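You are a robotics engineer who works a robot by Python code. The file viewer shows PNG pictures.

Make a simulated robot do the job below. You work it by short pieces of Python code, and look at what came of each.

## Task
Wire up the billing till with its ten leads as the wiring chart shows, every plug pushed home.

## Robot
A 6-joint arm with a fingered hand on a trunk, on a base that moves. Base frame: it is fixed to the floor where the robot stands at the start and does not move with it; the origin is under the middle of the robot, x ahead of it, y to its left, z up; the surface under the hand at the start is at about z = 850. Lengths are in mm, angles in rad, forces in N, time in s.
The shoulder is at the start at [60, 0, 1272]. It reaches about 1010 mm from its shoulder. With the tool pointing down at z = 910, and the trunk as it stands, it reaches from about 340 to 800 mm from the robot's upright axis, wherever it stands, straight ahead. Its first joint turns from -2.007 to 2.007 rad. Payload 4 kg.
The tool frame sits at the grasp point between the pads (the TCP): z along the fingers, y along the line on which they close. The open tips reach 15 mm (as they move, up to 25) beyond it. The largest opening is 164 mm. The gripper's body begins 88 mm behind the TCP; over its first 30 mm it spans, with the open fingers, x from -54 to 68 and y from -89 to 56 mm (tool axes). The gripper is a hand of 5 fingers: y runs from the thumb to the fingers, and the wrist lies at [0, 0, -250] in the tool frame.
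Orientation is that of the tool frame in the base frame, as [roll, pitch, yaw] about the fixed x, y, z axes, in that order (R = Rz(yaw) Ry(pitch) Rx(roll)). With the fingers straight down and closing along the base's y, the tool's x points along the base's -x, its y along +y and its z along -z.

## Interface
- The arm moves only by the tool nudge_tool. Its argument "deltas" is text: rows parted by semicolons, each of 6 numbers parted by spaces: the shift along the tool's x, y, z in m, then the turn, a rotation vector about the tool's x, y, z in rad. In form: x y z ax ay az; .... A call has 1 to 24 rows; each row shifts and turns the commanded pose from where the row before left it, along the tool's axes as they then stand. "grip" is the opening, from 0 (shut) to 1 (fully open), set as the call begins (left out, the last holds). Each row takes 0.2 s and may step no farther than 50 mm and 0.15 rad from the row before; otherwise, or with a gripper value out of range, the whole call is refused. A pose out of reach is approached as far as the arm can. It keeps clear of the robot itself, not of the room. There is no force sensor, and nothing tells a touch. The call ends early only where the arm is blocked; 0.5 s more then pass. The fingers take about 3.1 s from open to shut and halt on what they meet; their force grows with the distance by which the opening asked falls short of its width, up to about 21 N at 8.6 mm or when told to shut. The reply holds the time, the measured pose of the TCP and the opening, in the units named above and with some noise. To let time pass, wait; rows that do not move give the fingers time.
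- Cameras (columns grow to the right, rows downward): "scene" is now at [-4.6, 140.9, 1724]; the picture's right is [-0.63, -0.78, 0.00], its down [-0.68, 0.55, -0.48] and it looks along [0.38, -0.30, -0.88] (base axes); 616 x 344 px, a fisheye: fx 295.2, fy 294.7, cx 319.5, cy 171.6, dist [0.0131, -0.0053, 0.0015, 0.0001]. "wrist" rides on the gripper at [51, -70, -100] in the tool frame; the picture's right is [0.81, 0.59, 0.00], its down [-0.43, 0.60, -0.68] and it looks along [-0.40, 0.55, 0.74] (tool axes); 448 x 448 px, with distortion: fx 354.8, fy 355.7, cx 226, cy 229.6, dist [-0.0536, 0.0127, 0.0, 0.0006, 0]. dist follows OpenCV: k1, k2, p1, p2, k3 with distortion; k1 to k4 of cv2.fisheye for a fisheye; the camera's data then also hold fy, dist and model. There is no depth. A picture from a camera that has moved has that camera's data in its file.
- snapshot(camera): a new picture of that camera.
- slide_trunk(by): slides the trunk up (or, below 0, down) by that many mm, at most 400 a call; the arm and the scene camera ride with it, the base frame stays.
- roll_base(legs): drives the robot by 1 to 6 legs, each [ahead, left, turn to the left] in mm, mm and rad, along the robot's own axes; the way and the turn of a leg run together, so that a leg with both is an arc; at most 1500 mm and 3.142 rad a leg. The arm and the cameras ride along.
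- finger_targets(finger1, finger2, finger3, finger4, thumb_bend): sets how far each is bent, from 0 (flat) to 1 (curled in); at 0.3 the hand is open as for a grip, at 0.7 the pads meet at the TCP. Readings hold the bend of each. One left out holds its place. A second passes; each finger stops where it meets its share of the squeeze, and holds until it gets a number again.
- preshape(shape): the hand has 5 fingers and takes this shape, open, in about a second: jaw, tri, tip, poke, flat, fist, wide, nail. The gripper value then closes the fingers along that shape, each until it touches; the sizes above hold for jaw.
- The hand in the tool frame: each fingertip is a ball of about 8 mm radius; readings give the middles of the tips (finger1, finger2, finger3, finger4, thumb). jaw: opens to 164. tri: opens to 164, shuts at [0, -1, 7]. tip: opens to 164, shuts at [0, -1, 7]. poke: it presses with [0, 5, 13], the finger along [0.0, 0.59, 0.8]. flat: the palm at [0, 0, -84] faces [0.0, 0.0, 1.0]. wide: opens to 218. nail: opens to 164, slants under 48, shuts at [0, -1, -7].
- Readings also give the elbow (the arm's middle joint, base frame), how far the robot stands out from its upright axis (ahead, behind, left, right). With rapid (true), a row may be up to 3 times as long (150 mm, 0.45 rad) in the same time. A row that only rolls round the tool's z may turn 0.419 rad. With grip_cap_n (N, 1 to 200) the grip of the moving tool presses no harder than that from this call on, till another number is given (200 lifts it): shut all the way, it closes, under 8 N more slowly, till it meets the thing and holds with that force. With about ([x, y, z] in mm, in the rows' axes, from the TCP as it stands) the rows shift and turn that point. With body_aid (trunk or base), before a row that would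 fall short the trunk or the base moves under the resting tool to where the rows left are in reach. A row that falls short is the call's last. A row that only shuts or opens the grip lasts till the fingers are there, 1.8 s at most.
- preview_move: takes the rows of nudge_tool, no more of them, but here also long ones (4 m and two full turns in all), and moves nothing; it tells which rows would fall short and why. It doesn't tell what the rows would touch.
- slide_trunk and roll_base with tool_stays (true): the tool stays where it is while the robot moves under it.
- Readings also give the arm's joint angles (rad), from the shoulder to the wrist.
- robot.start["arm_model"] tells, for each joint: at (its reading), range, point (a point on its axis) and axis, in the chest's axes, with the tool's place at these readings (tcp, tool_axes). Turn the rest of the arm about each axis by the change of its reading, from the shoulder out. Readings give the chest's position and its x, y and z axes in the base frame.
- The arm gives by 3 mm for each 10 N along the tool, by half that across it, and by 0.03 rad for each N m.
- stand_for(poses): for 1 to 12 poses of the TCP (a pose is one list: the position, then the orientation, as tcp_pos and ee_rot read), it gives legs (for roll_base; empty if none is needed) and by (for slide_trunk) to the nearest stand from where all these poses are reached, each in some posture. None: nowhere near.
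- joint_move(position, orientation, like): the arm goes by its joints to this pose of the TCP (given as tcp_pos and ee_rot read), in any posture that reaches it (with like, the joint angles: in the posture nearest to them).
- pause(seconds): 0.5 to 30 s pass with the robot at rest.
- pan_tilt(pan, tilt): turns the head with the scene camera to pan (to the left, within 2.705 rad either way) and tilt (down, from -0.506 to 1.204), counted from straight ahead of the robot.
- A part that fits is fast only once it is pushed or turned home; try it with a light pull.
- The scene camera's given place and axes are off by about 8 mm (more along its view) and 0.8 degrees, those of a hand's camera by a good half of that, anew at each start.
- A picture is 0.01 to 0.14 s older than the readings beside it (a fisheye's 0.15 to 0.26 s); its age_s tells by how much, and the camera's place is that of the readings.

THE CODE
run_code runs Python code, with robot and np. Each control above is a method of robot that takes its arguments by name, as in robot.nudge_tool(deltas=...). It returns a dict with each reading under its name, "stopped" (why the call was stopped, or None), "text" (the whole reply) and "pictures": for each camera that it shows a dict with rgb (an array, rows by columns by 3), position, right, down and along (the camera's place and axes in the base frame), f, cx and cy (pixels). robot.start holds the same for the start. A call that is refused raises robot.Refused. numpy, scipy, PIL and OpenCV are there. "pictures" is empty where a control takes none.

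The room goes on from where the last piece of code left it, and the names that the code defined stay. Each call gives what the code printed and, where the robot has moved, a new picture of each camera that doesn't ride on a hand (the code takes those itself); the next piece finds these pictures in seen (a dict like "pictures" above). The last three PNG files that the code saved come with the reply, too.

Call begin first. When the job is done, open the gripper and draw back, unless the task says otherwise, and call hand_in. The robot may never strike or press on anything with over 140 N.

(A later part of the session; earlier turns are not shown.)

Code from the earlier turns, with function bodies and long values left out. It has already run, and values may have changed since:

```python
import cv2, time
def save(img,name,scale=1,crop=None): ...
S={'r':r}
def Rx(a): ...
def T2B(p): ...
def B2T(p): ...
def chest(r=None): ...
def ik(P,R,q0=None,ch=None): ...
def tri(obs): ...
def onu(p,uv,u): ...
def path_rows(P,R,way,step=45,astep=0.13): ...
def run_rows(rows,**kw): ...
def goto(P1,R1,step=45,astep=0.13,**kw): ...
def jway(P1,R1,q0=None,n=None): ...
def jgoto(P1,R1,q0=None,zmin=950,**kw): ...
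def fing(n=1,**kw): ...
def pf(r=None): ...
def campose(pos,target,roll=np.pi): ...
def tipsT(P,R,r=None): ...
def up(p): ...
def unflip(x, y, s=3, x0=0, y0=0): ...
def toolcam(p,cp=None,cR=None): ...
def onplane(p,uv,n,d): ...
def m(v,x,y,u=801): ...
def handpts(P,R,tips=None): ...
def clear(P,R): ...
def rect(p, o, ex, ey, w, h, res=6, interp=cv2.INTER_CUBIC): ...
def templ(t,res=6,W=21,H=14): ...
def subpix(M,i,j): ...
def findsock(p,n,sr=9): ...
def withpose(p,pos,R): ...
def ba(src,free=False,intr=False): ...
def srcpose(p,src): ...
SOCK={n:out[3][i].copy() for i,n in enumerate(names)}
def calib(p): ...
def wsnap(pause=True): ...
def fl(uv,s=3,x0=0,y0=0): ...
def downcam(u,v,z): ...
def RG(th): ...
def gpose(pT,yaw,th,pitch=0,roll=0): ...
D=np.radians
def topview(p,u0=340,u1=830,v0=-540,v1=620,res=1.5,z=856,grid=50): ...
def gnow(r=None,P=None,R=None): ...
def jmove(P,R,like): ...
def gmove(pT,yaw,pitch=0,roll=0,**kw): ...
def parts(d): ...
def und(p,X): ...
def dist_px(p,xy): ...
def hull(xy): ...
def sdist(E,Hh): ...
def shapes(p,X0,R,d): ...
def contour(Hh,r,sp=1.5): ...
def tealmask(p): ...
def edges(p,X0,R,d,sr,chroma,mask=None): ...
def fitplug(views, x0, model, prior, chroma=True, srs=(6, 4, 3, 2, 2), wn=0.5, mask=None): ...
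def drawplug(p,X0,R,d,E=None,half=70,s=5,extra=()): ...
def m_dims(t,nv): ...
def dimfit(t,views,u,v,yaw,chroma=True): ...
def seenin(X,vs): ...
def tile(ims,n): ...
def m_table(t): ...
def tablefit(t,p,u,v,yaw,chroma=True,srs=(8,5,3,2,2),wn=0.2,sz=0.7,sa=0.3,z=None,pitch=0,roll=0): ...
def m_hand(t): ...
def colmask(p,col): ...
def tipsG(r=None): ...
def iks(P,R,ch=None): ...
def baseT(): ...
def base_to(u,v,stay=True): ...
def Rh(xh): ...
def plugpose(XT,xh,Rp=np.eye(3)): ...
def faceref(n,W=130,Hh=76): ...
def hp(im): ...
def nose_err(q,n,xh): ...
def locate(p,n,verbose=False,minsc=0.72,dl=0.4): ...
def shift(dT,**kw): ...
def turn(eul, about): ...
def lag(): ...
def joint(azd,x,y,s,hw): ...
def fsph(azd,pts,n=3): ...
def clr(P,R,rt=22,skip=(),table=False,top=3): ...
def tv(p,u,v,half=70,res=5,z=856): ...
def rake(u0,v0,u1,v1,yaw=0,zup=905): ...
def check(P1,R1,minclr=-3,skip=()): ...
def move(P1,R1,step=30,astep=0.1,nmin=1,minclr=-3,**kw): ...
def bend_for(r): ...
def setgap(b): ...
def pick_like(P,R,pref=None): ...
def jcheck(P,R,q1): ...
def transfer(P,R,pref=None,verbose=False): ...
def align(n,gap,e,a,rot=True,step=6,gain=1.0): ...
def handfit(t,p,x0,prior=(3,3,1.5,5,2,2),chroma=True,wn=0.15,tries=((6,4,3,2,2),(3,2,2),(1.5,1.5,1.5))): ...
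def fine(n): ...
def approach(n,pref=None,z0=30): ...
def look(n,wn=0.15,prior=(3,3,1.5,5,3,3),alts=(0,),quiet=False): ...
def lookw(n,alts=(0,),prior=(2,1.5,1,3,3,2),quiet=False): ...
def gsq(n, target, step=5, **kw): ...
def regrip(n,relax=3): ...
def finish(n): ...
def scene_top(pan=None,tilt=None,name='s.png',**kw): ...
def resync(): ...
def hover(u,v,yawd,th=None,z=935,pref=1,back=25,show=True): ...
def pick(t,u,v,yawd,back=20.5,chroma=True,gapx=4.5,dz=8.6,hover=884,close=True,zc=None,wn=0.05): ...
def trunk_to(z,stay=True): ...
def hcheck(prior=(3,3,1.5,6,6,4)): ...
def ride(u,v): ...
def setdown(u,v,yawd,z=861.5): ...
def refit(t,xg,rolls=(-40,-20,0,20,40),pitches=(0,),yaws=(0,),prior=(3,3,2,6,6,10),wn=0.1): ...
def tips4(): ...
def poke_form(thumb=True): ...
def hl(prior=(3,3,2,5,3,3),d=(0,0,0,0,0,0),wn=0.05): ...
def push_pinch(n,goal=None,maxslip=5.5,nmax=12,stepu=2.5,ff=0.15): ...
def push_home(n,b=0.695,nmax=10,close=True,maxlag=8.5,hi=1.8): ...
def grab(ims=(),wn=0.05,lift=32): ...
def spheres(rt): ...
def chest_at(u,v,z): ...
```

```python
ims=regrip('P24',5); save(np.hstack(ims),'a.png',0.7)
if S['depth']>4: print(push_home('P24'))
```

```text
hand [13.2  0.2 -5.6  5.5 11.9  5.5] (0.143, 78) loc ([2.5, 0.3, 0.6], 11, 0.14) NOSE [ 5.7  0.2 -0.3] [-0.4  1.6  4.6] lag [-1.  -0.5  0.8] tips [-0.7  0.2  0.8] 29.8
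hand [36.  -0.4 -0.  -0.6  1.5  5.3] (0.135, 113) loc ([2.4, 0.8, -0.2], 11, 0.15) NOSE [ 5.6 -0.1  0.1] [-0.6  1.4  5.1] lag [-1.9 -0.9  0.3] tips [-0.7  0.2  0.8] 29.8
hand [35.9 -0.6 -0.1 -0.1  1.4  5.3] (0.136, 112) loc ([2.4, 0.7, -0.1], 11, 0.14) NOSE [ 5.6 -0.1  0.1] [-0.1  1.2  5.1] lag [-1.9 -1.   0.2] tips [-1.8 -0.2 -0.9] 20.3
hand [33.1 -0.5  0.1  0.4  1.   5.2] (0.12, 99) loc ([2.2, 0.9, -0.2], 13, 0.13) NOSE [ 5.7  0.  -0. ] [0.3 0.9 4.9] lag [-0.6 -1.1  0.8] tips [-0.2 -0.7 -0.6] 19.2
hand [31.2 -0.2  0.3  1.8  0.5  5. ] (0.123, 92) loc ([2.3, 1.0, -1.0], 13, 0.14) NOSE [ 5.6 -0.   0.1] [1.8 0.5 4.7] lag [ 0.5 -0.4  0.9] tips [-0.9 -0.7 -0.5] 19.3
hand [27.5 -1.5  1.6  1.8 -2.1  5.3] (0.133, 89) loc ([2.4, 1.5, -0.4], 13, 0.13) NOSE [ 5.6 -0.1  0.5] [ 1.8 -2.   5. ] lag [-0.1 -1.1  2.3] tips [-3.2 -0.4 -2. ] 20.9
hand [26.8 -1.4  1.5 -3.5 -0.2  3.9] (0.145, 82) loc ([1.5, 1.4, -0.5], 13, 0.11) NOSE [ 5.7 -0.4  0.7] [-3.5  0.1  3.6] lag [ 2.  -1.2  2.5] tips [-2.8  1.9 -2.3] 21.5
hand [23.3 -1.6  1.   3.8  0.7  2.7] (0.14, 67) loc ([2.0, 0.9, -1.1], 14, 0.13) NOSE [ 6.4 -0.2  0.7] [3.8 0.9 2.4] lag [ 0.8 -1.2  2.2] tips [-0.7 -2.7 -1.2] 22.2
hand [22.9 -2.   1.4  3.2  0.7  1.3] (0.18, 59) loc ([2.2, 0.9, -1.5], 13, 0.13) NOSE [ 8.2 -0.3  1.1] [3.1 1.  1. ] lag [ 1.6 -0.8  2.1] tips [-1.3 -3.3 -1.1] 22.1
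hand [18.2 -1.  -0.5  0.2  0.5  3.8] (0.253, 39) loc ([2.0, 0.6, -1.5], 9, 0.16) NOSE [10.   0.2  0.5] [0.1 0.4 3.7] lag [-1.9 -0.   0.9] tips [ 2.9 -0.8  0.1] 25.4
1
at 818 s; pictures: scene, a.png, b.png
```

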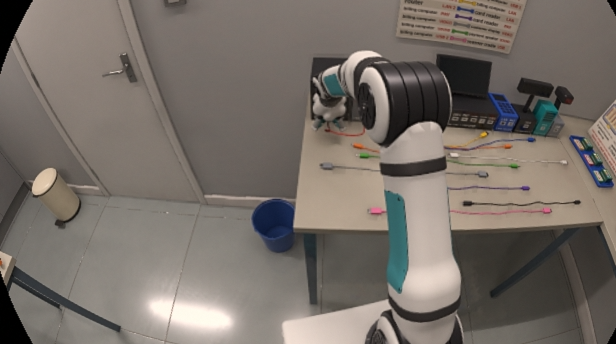

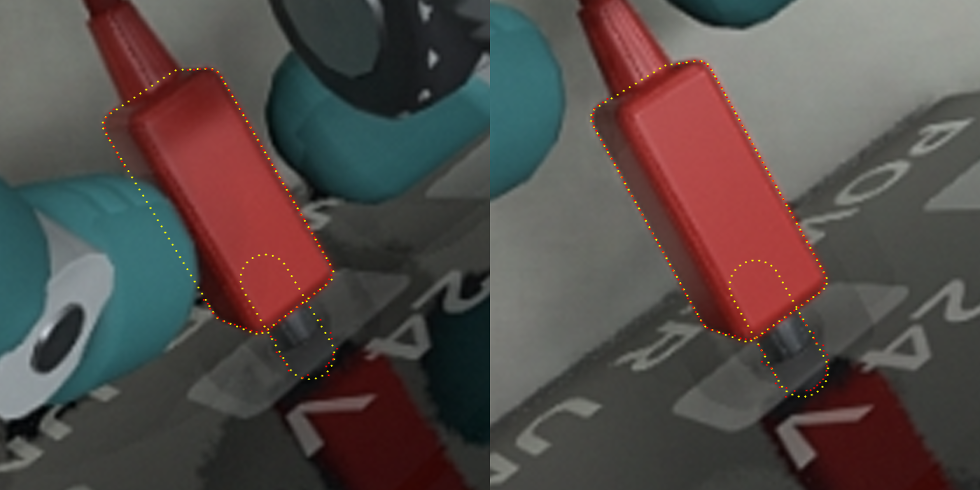

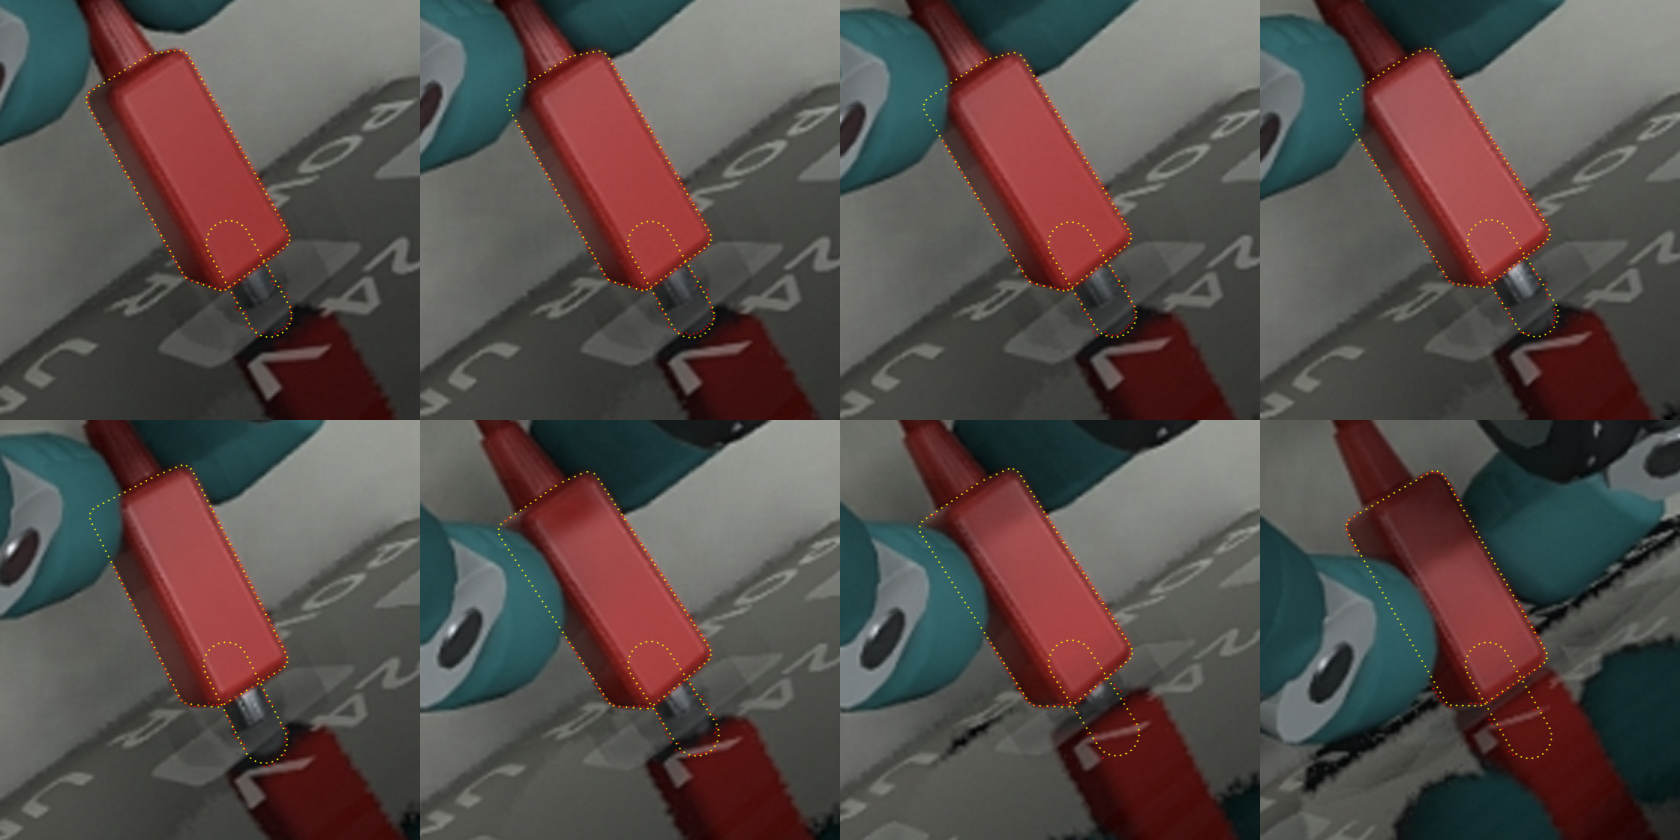

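```python
setgap(0.655); shift([-18,0,0],step=5,minclr=-8); S['depth']=10.2
e,a=lookw('P24',(0,-1.5)); save(np.hstack([cv2.resize(up(S['p']),(700,700),interpolation=cv2.INTER_CUBIC),S['im']]),'a.png')
```

```text
hand [36.5 -2.2  0.5  1.4  1.6  0.5] (0.178, 104) loc ([2.0, 1.7, -0.7], 13, 0.13) NOSE [ 9.9 -0.2  0.6] [1.4 1.5 0.2] lag [-1.5 -0.5  1.7] tips [ 0.8 -0.8  0.6] 35.0
at 821 s; pictures: scene, a.png
```

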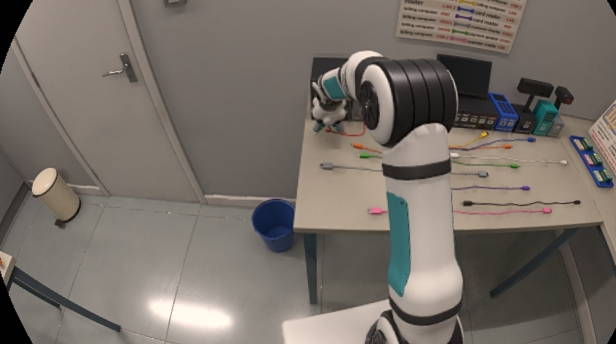

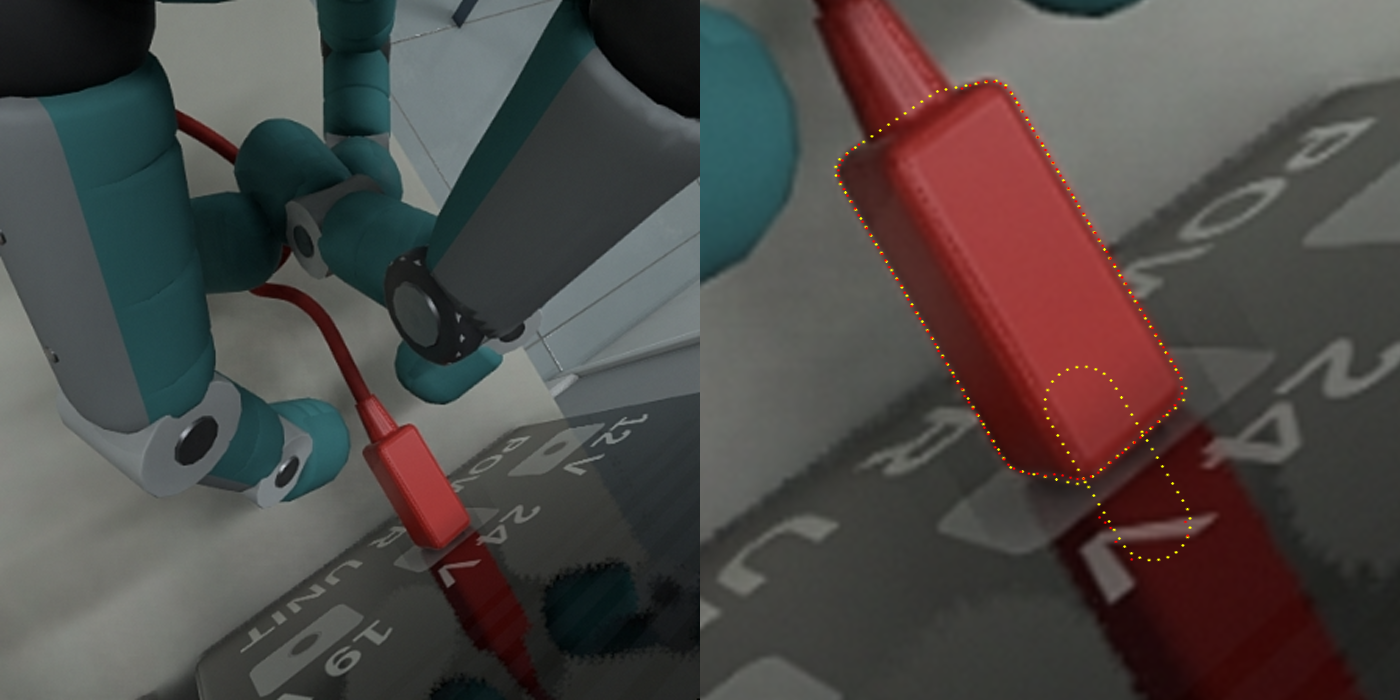

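```python
shift([0,-1.2,0.3],step=2,minclr=-8); print(push_home('P24',b=0.71,nmax=4))
```

```text
hand [36.6 -0.9 -0.5  0.5  0.4  0.4] (0.182, 101) loc ([2.6, 0.9, -0.8], 13, 0.13) NOSE [ 9.9 -0.2  0.6] [0.4 0.4 0.2] lag [-1.3 -0.7  1.1] tips [-2.5 -0.2 -1.5] 17.0
hand [33.6 -1.1  0.9  1.1 -0.2  1. ] (0.173, 101) loc ([2.8, 2.1, -0.7], 13, 0.13) NOSE [ 9.8 -0.2  0.8] [1.1 0.1 0.6] lag [ 1.4 -1.3  2.7] tips [-3.5 -1.  -1.4] 17.8
hand [32.9 -1.   0.5  0.8  0.   0.8] (0.167, 101) loc ([3.1, 1.5, -1.1], 13, 0.14) NOSE [ 9.9 -0.3  0.8] [0.8 0.3 0.5] lag [ 2.6 -1.   2.5] tips [-3.5 -1.  -1.4] 17.8
hand [31.8 -1.2  0.3  0.8  0.   0.9] (0.169, 99) loc ([2.0, 1.2, -0.8], 13, 0.11) NOSE [ 9.9 -0.3  0.8] [0.7 0.4 0.5] lag [ 3.6 -1.   2.4] tips [-4.5 -0.4 -1.5] 16.5
3
at 828 s; pictures: scene, b.png
```

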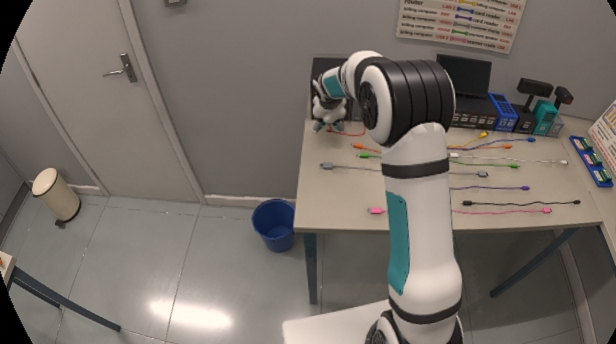

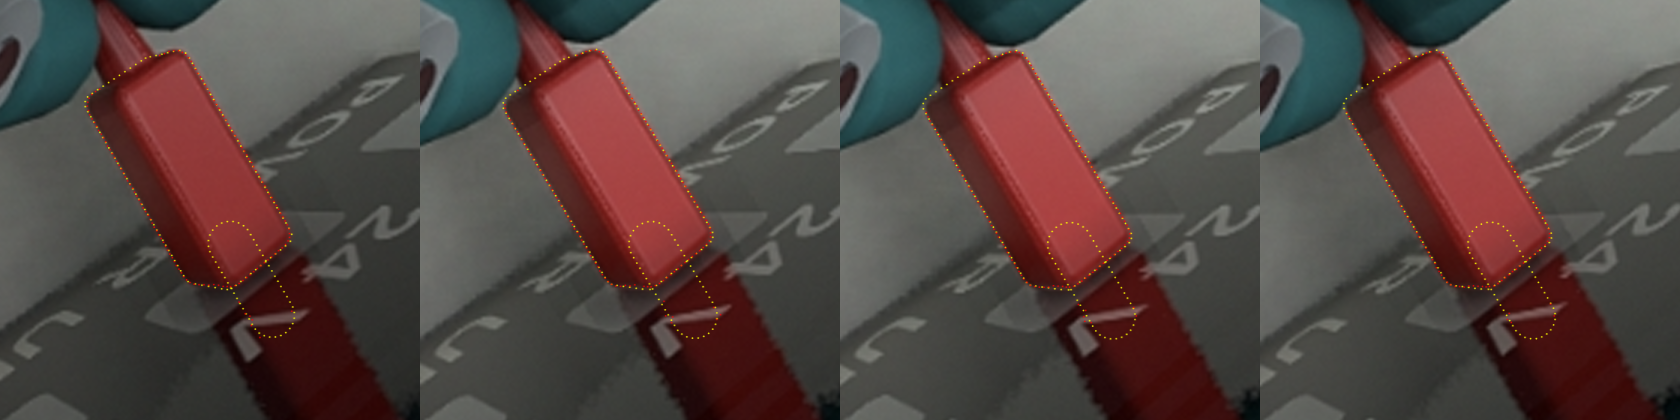

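```python
finish('P24')
trunk_to(1200); resync()
gmove([700,470,975],D(-8),step=25); p=wsnap(); save(up(p),'a.png',1.6); save(topview(p,560,800,300,600,3.5,856,20),'b.png')
```

```text
hand [39.6 -0.7 -5.5  0.5  1.1  0.3] (0.183, 98) loc ([2.4, 1.7, -1.0], 13, 0.12) NOSE [10.  -0.2  0.6] [0.5 1.1 0.1] lag [-1.7 -0.6  1.8] tips [ 0.3  0.3 -0.3] 35.1
FINAL depth 10.0 of 10.2
at 838 s; pictures: scene, c.png, a.png, b.png
```

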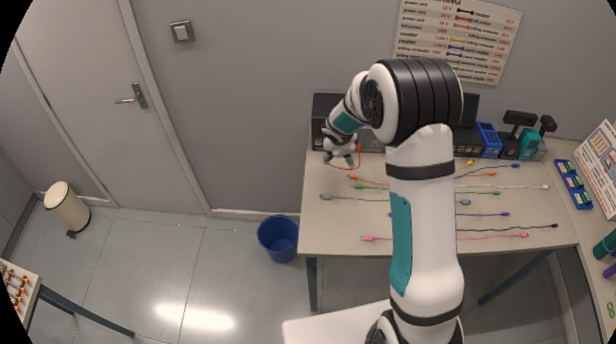

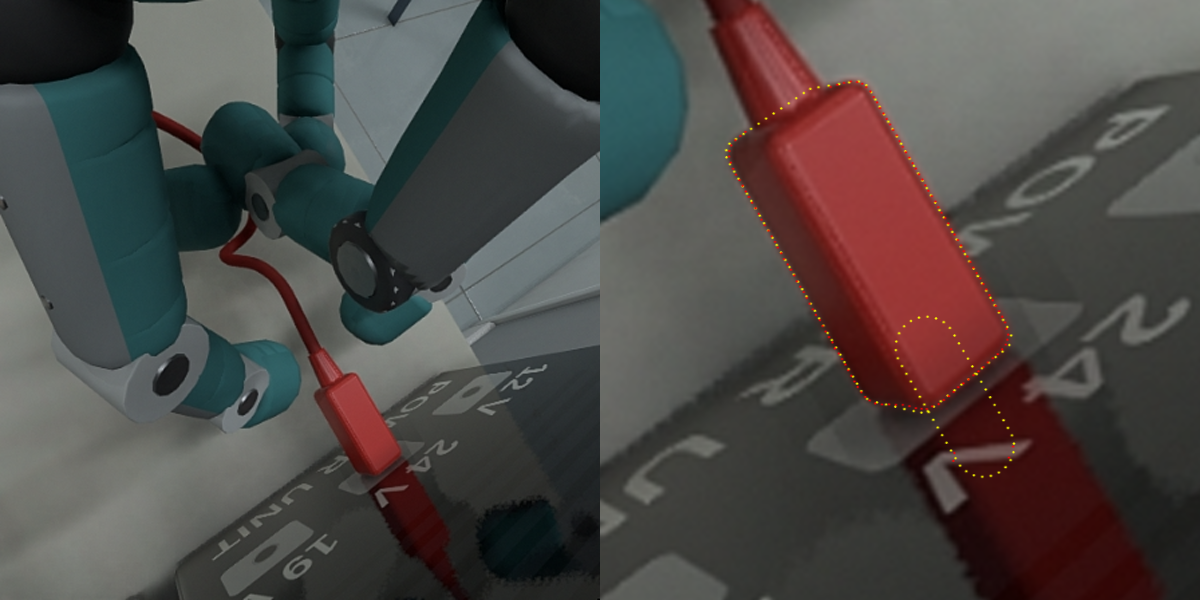

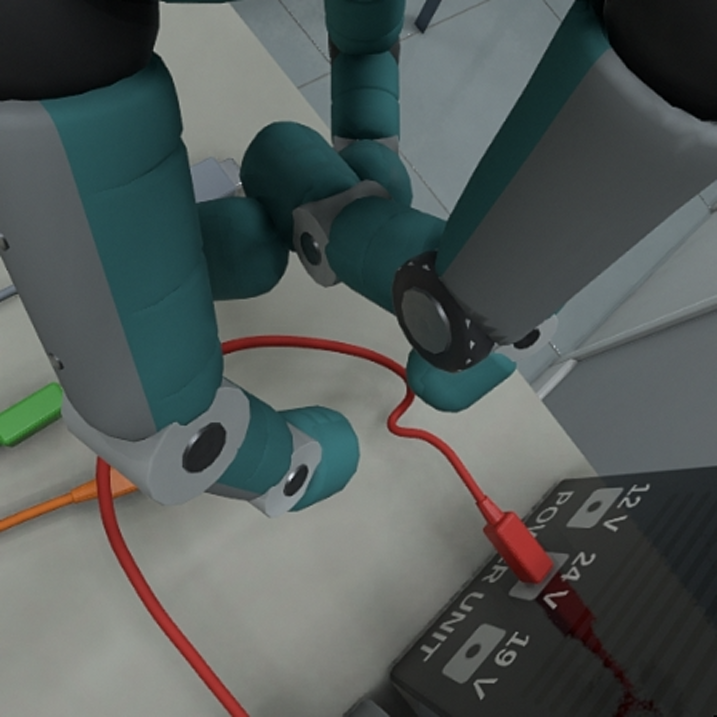

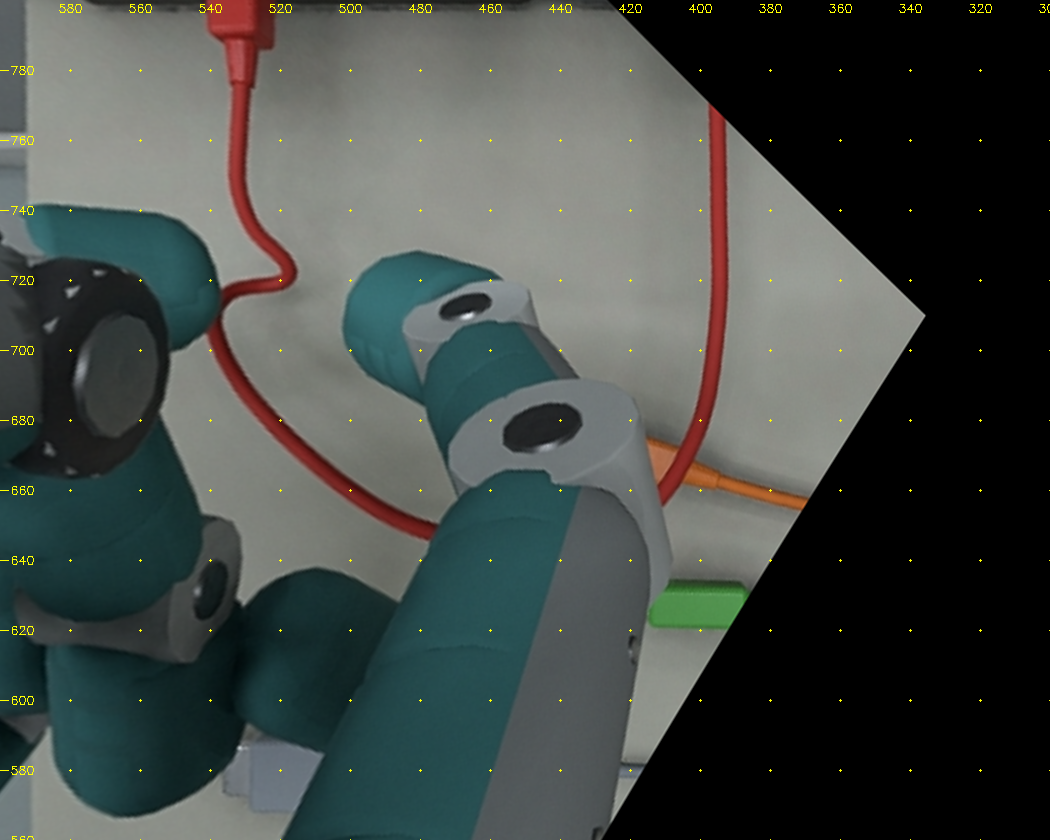

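```python
gmove([660,420,975],D(-8),step=25)
hover(670,400,75,28,z=935,pref=1); print(S['r']['joint angles'])
save(topview(S['p'],590,770,300,480,4.5,856,10),'a.png'); save(up(S['p']),'b.png',1.5)
```

```text
clear at pick [(10.0, 'c2', 'table'), (10.0, 'c3', 'table')]
to [0.43 0.77 0.   1.61 0.68 0.85 1.17] (73.1, 'f1', 'B24c') 916 
[0.424, 0.759, 0.0, 1.618, 0.677, 0.841, 1.176]
at 847 s; pictures: scene, a.png, b.png
```

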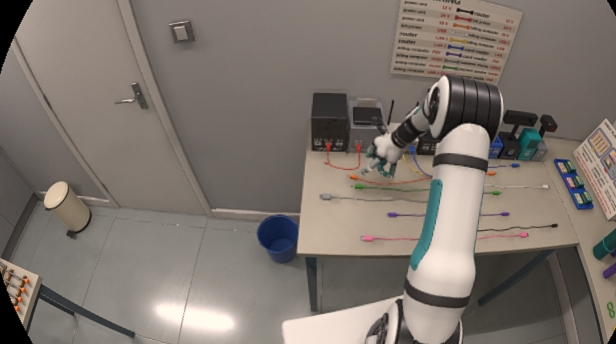

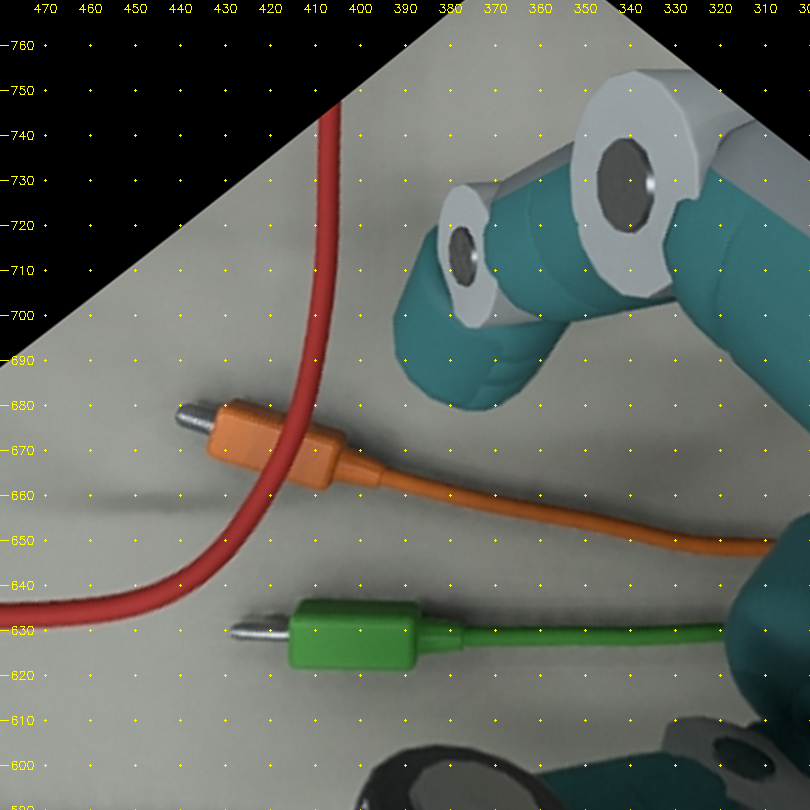

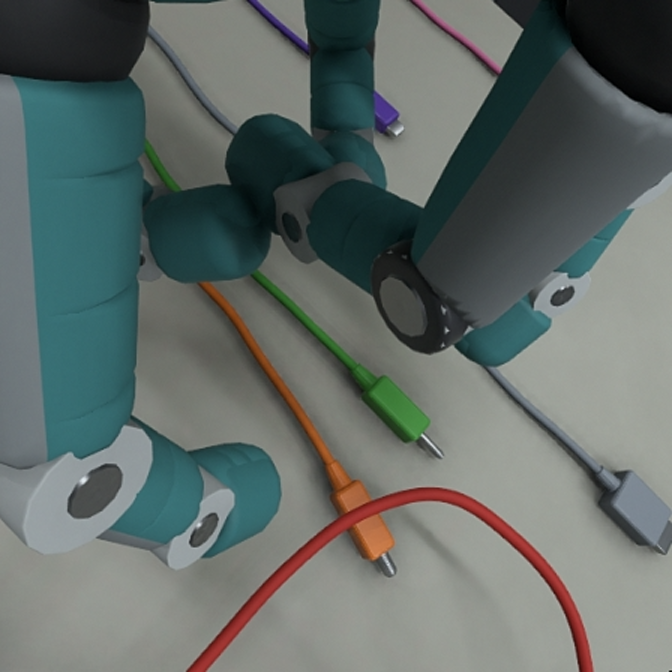

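```python
gmove([660.5,380,890],D(77),step=15); setgap(bend_for(15.5)); gmove([660.5,380,868],D(77),step=8); p=wsnap(); save(tv(p,660,390,45,7,854),'a.png'); print(tipsG())
gmove([660.5,380,858.6],D(77),step=4); fing(2,finger1=0.9,finger4=0.9); print(tipsG(),S['r']['bend'],gnow())
p=wsnap(); save(up(p),'b.png',1.5)
```

```text
[[  0.582 -16.2    -0.03 ]
 [ -0.047  16.1     0.088]]
[[-4.944 -6.     2.694]
 [-5.214  6.8    2.777]] [0.72, 0.76, 0.75, 0.72, 1.0] (array([661.232, 379.006, 859.158]), array([76.936,  0.063, -0.057]))
at 855 s; pictures: scene, a.png, b.png
```

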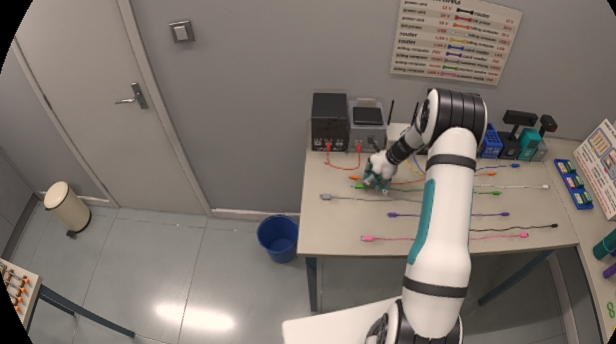

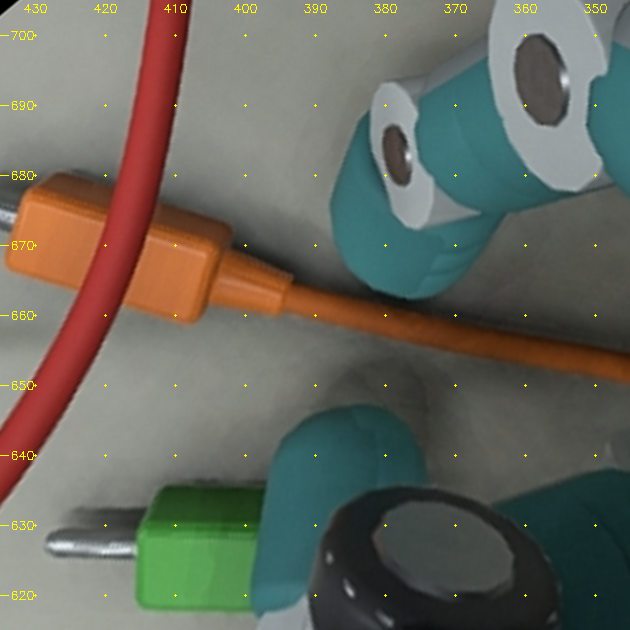

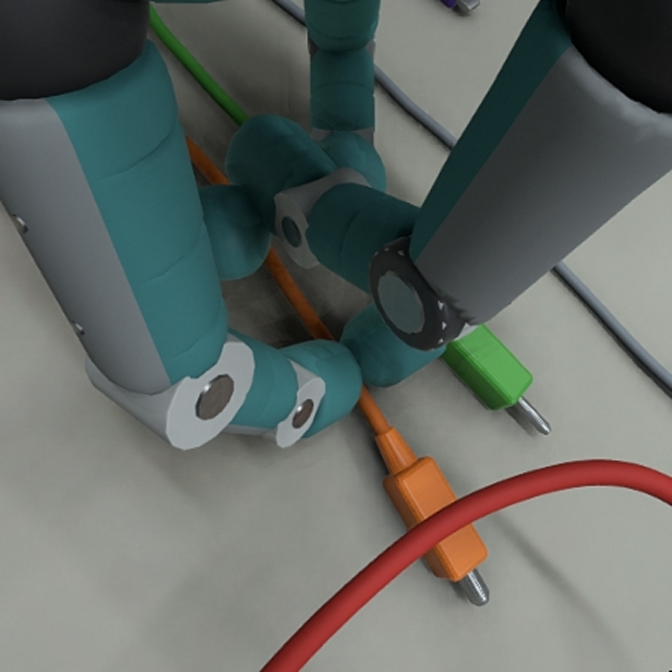

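```python
gmove([661,383,856.0],D(77),step=2); print(tipsG(),gnow()); gmove([670,360,856.0],D(80),step=4); print(tipsG(),gnow())
p=wsnap(); save(up(p),'b.png',1.5); save(tv(p,670,380,60,5,856),'a.png')
```

```text
[[-6.726 -6.6    2.426]
 [-6.296  5.9    3.108]] (array([660.775, 383.224, 858.058]), array([76.936,  0.063, -0.057]))
[[-5.562 -5.8    2.366]
 [-6.384  6.1    3.061]] (array([668.797, 360.479, 857.866]), array([79.744,  0.006,  0.229]))
at 859 s; pictures: scene, b.png, a.png
```

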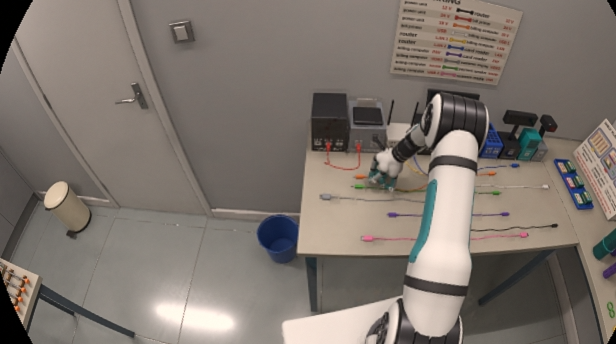

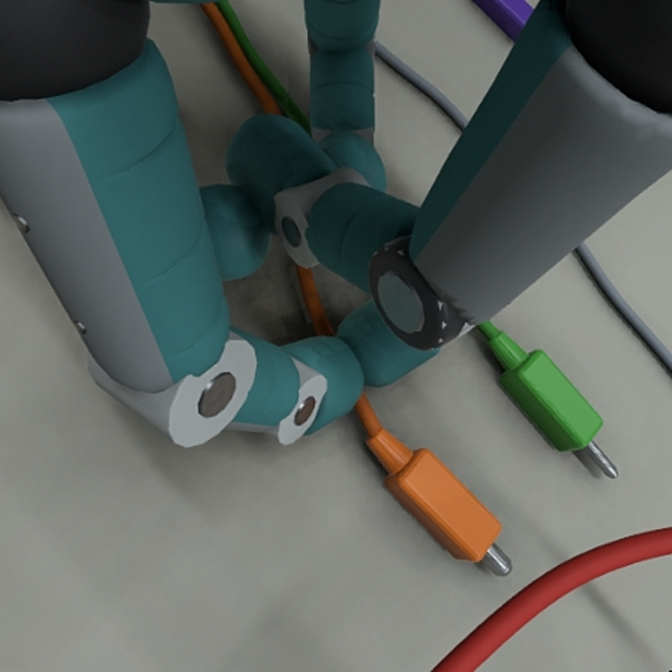

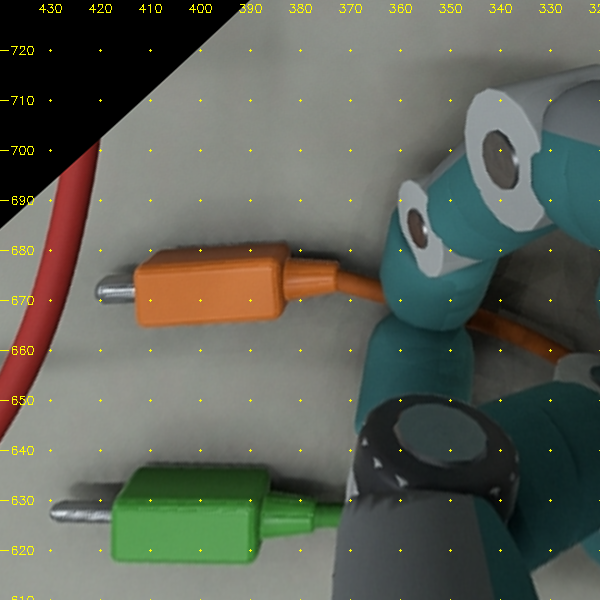

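```python
gmove([698,330,856.3],D(80),step=4); setgap(0.66); gmove([698,335,880],D(80),step=8); setgap(0.55); gmove([690,345,935],D(85),step=15)
p=wsnap(); save(up(p),'b.png',1.5); save(topview(p,590,770,260,440,4.5,856,10),'a.png')
```

```text
at 869 s; pictures: scene, b.png, a.png
```

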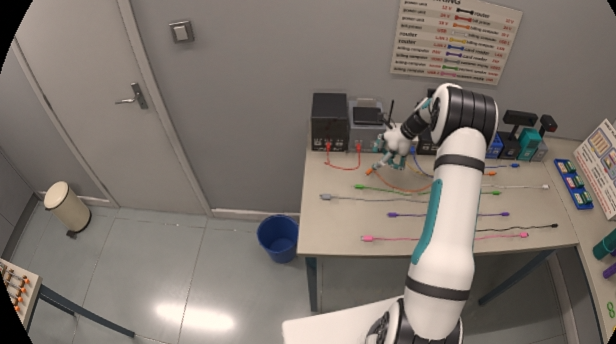

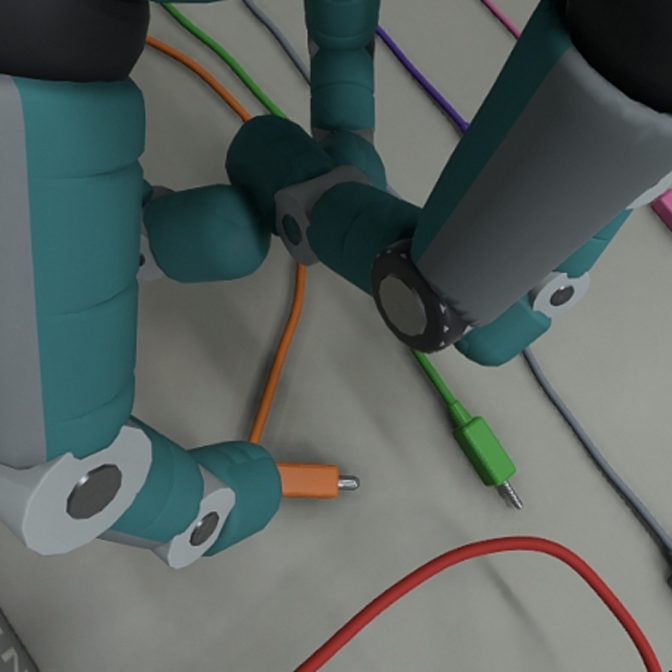

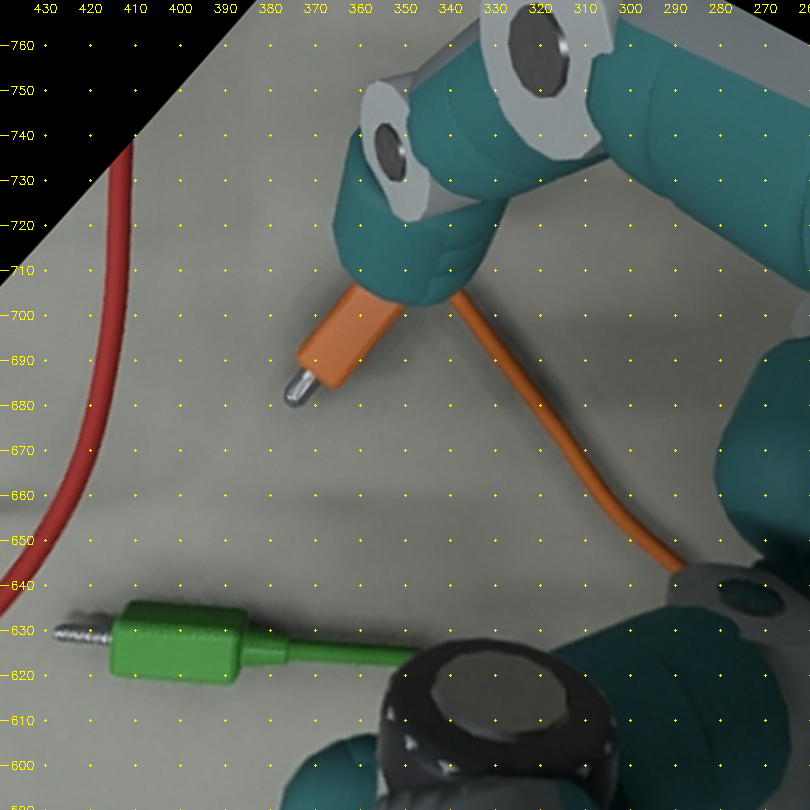

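```python
gmove([700,305,935],D(85),step=15)
p=wsnap(); save(topview(p,620,780,270,430,5,856,10),'a.png')
```

```text
at 871 s; pictures: scene, a.png
```

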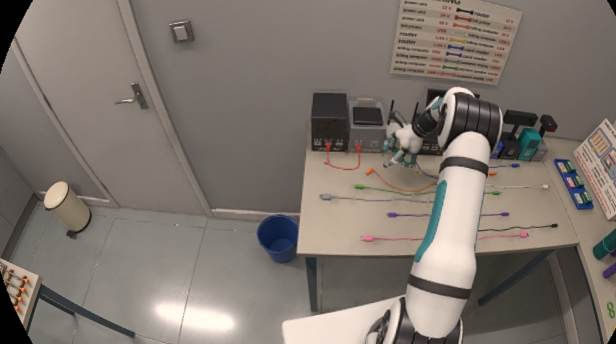

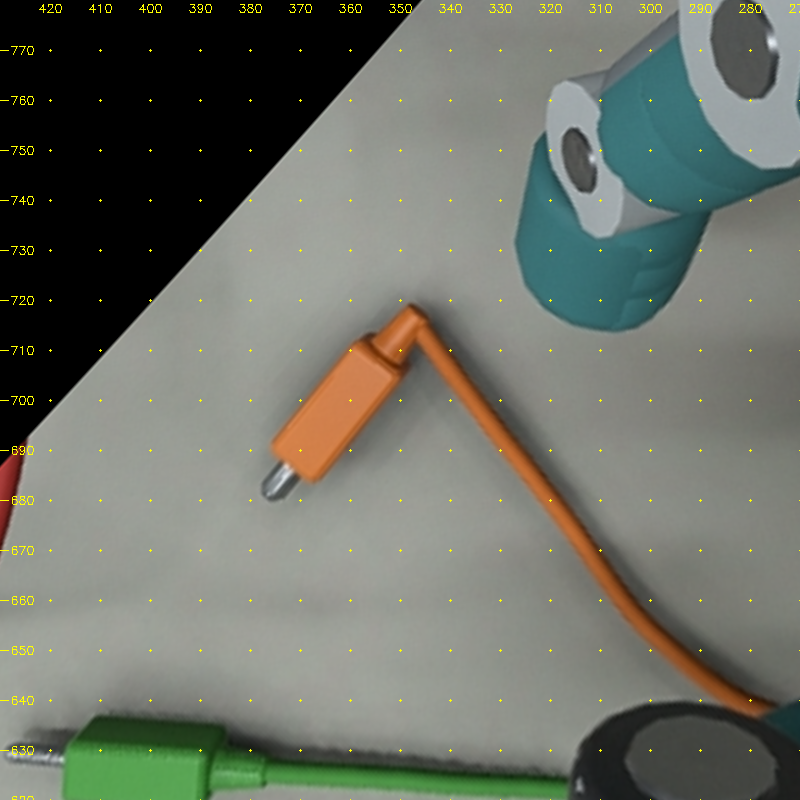

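```python
fing(2,finger1=0.69,finger4=0.69); yw=D(88)
gmove([681,344,900],yw); gmove([681,344,868],yw,step=12); gmove([681,344,859],yw,step=4)
gmove([686,362,859],yw,step=4); gmove([698,378,859],yw,step=4); gmove([694,374,861],yw,step=4); gmove([692,360,900],yw,step=10); setgap(0.55)
gmove([700,320,930],D(85),step=15)
p=wsnap(); save(topview(p,620,780,270,430,5,856,10),'a.png')
```

```text
at 885 s; pictures: scene, a.png
```

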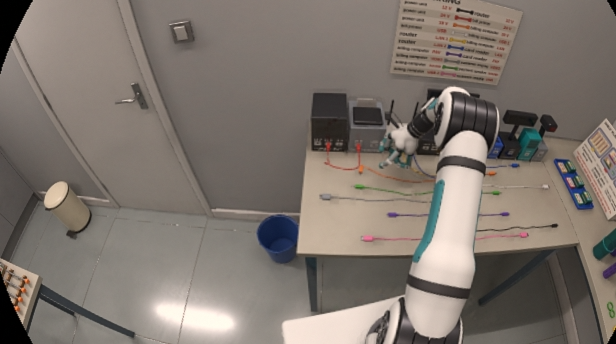

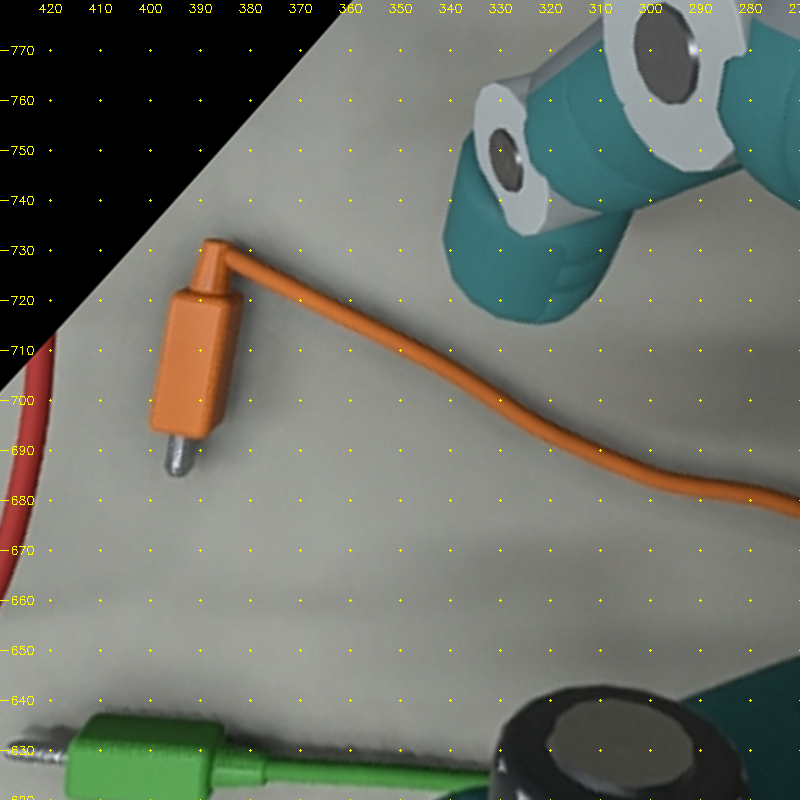

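```python
def pressdrag(pts,z=856.3,look=False):
    (u,v,y)=pts[0]; o=lambda u,v,y,z:[u+5.5*np.cos(D(y)),v+5.5*np.sin(D(y)),z]
    gmove(o(u,v,y,890),D(y),step=15); setgap(bend_for(15.5)); gmove(o(u,v,y,868),D(y),step=10); gmove(o(u,v,y,858.6),D(y),step=4); fing(2,finger1=0.9,finger4=0.9)
    gmove(o(u,v,y,z),D(y),step=2)
    for (u,v,y) in pts[1:]: gmove(o(u,v,y,z),D(y),step=4,astep=0.04)
    print(tipsG().round(1).tolist(),gnow())
pressdrag([(714,353,65),(705,325,68)])
p=wsnap(); save(topview(p,620,780,270,430,5,856,10),'a.png'); save(up(p),'b.png',1.5)
```

```text
[[-23.2, 15.2, 22.1], [-6.2, 2.8, 4.8]] (array([707.42 , 329.67 , 855.597]), array([67.769, -0.223,  0.115]))
at 897 s; pictures: scene, a.png, b.png
```

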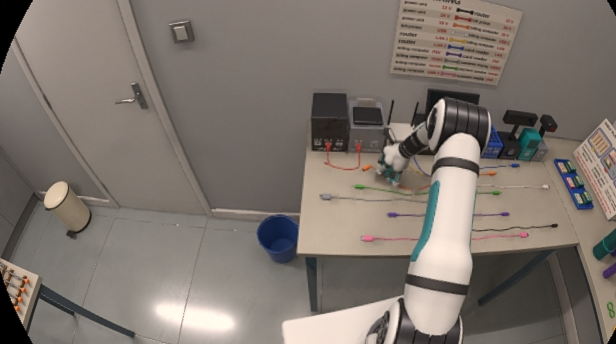

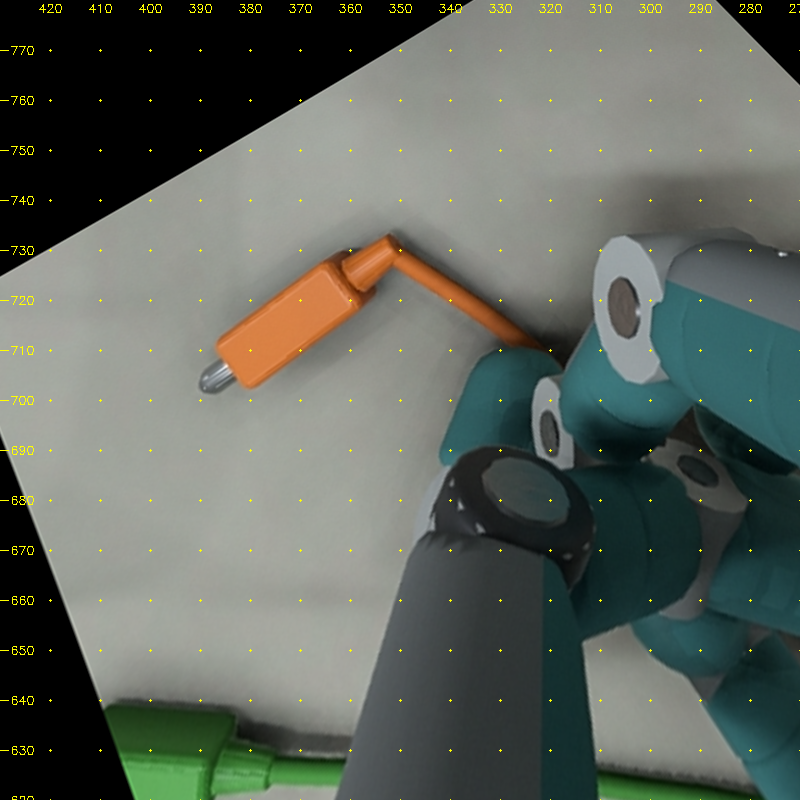

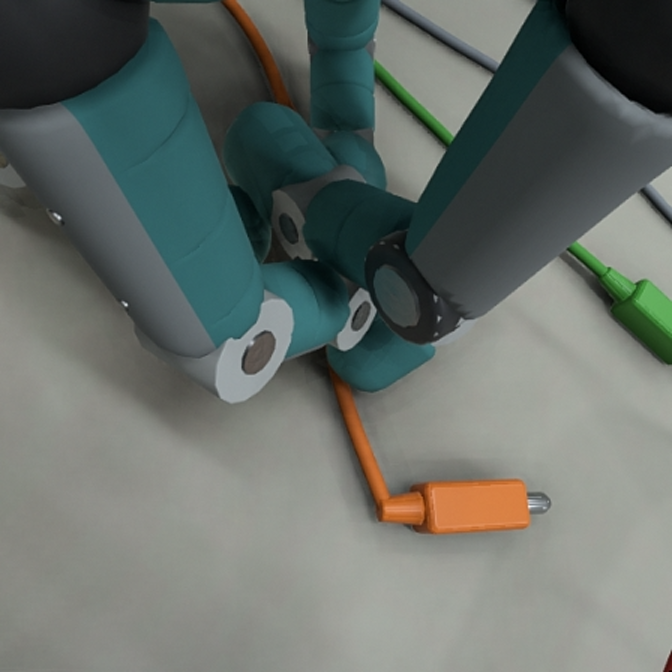

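```python
shift([0,0,15],step=5); fing(2,finger1=0.6); fing(1,finger4=0.6); setgap(0.55); print(S['r']['bend'],tipsG())
gmove([695,300,930],D(75),step=15)
p=wsnap(); save(topview(p,620,780,250,410,5,856,10),'a.png'); save(up(p),'b.png',1.5)
```

```text
[0.55, 0.76, 0.75, 0.55, 1.0] [[  6.658 -35.8     3.88 ]
 [  5.598  37.      3.316]]
at 904 s; pictures: scene, a.png, b.png
```

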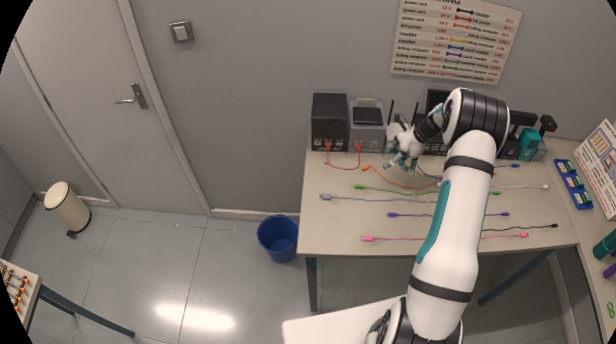

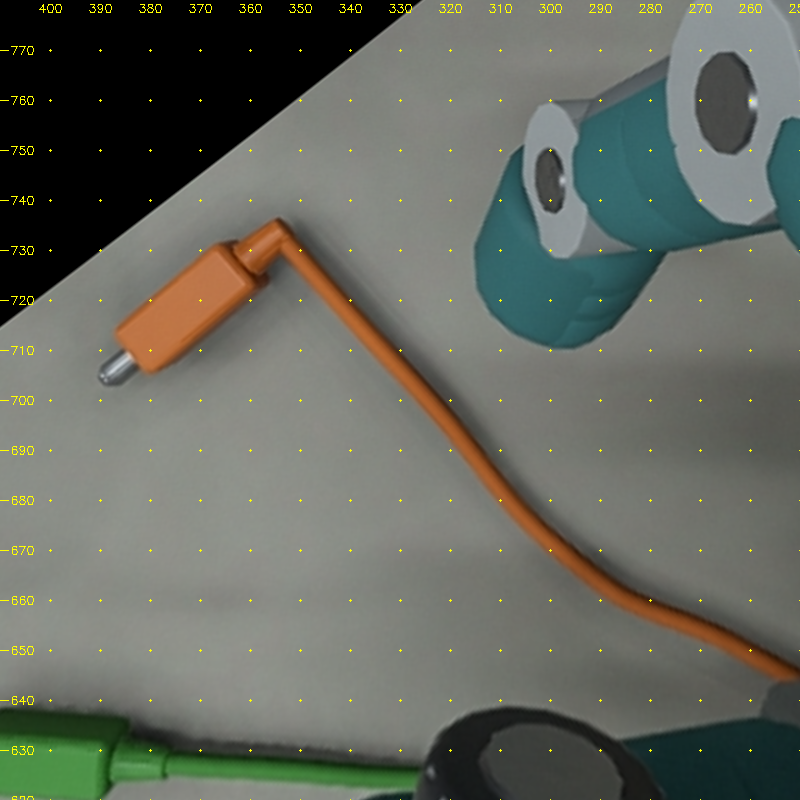

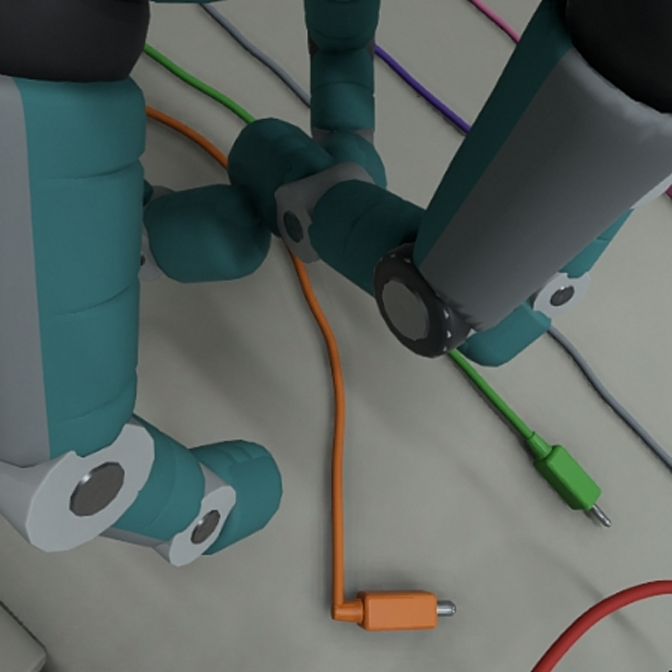

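```python
gmove([700,330,940],D(40),step=20); S['th']=D(28); gmove([735,345,930],0,step=20); print(S['r']['joint angles'])
rake(750,350,714,348,0,zup=900); setgap(0.55); gmove([690,330,930],D(40),step=20); gmove([690,310,930],D(80),step=20)
p=wsnap(); save(topview(p,620,780,250,410,5,856,10),'a.png')
```

```text
Traceback (most recent call last):
  File "code133", line 1, in <module>
    gmove([700,330,940],D(40),step=20); S['th']=D(28); gmove([735,345,930],0,step=20); print(S['r']['joint angles'])
                                                       ~~~~~^^^^^^^^^^^^^^^^^^^^^^^^^
  File "code31", line 8, in gmove
    P,R=gpose(pT,yaw,S['th'],pitch,roll); return move(P,R,**kw)
                                                 ~~~~^^^^^^^^^^
  File "code66", line 10, in move
    P1=np.array(P1,float); check(P1,R1,minclr,S.get('skip',()))
                           ~~~~~^^^^^^^^^^^^^^^^^^^^^^^^^^^^^^^
  File "code66", line 7, in check
    assert e<1e-3 and np.abs(q2-q).max()<0.9 and abs(q2[5])<1.405 and abs(q2[6])<2.99 and q2[3]>0.15,('reach',t,q2,e); q=q2
           ^^^^^^^^^^^^^^^^^^^^^^^^^^^^^^^^^^^^^^^^^^^^^^^^^^^^^^^^^^^^^^^^^^^^^^^^^^^^^^^^^^^^^^^^^
AssertionError: ('reach', np.float64(1.0), array([0.276, 0.707, 0.   , 1.736, 0.116, 0.209, 3.002]), np.float64(0.010561813499693455))
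at 906 s; pictures: scene
```

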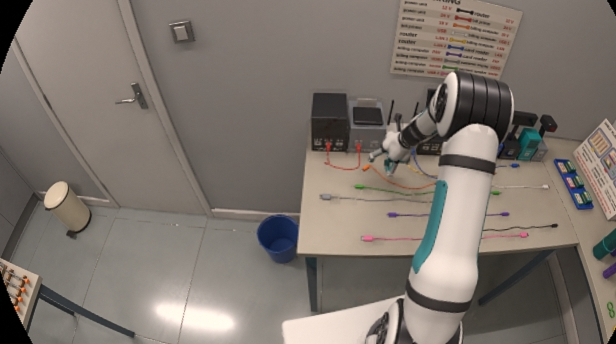

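```python
gmove([735,350,930],D(20),step=20); print(S['r']['joint angles'])
rake(751,356,715,348,D(20),zup=900); setgap(0.55); gmove([690,330,930],D(40),step=20); gmove([690,310,930],D(80),step=20)
p=wsnap(); save(topview(p,620,780,250,410,5,856,10),'a.png')
```

```text
[0.337, 0.726, 0.0, 1.695, 0.651, 0.34, 2.121]
at 922 s; pictures: scene, a.png
```

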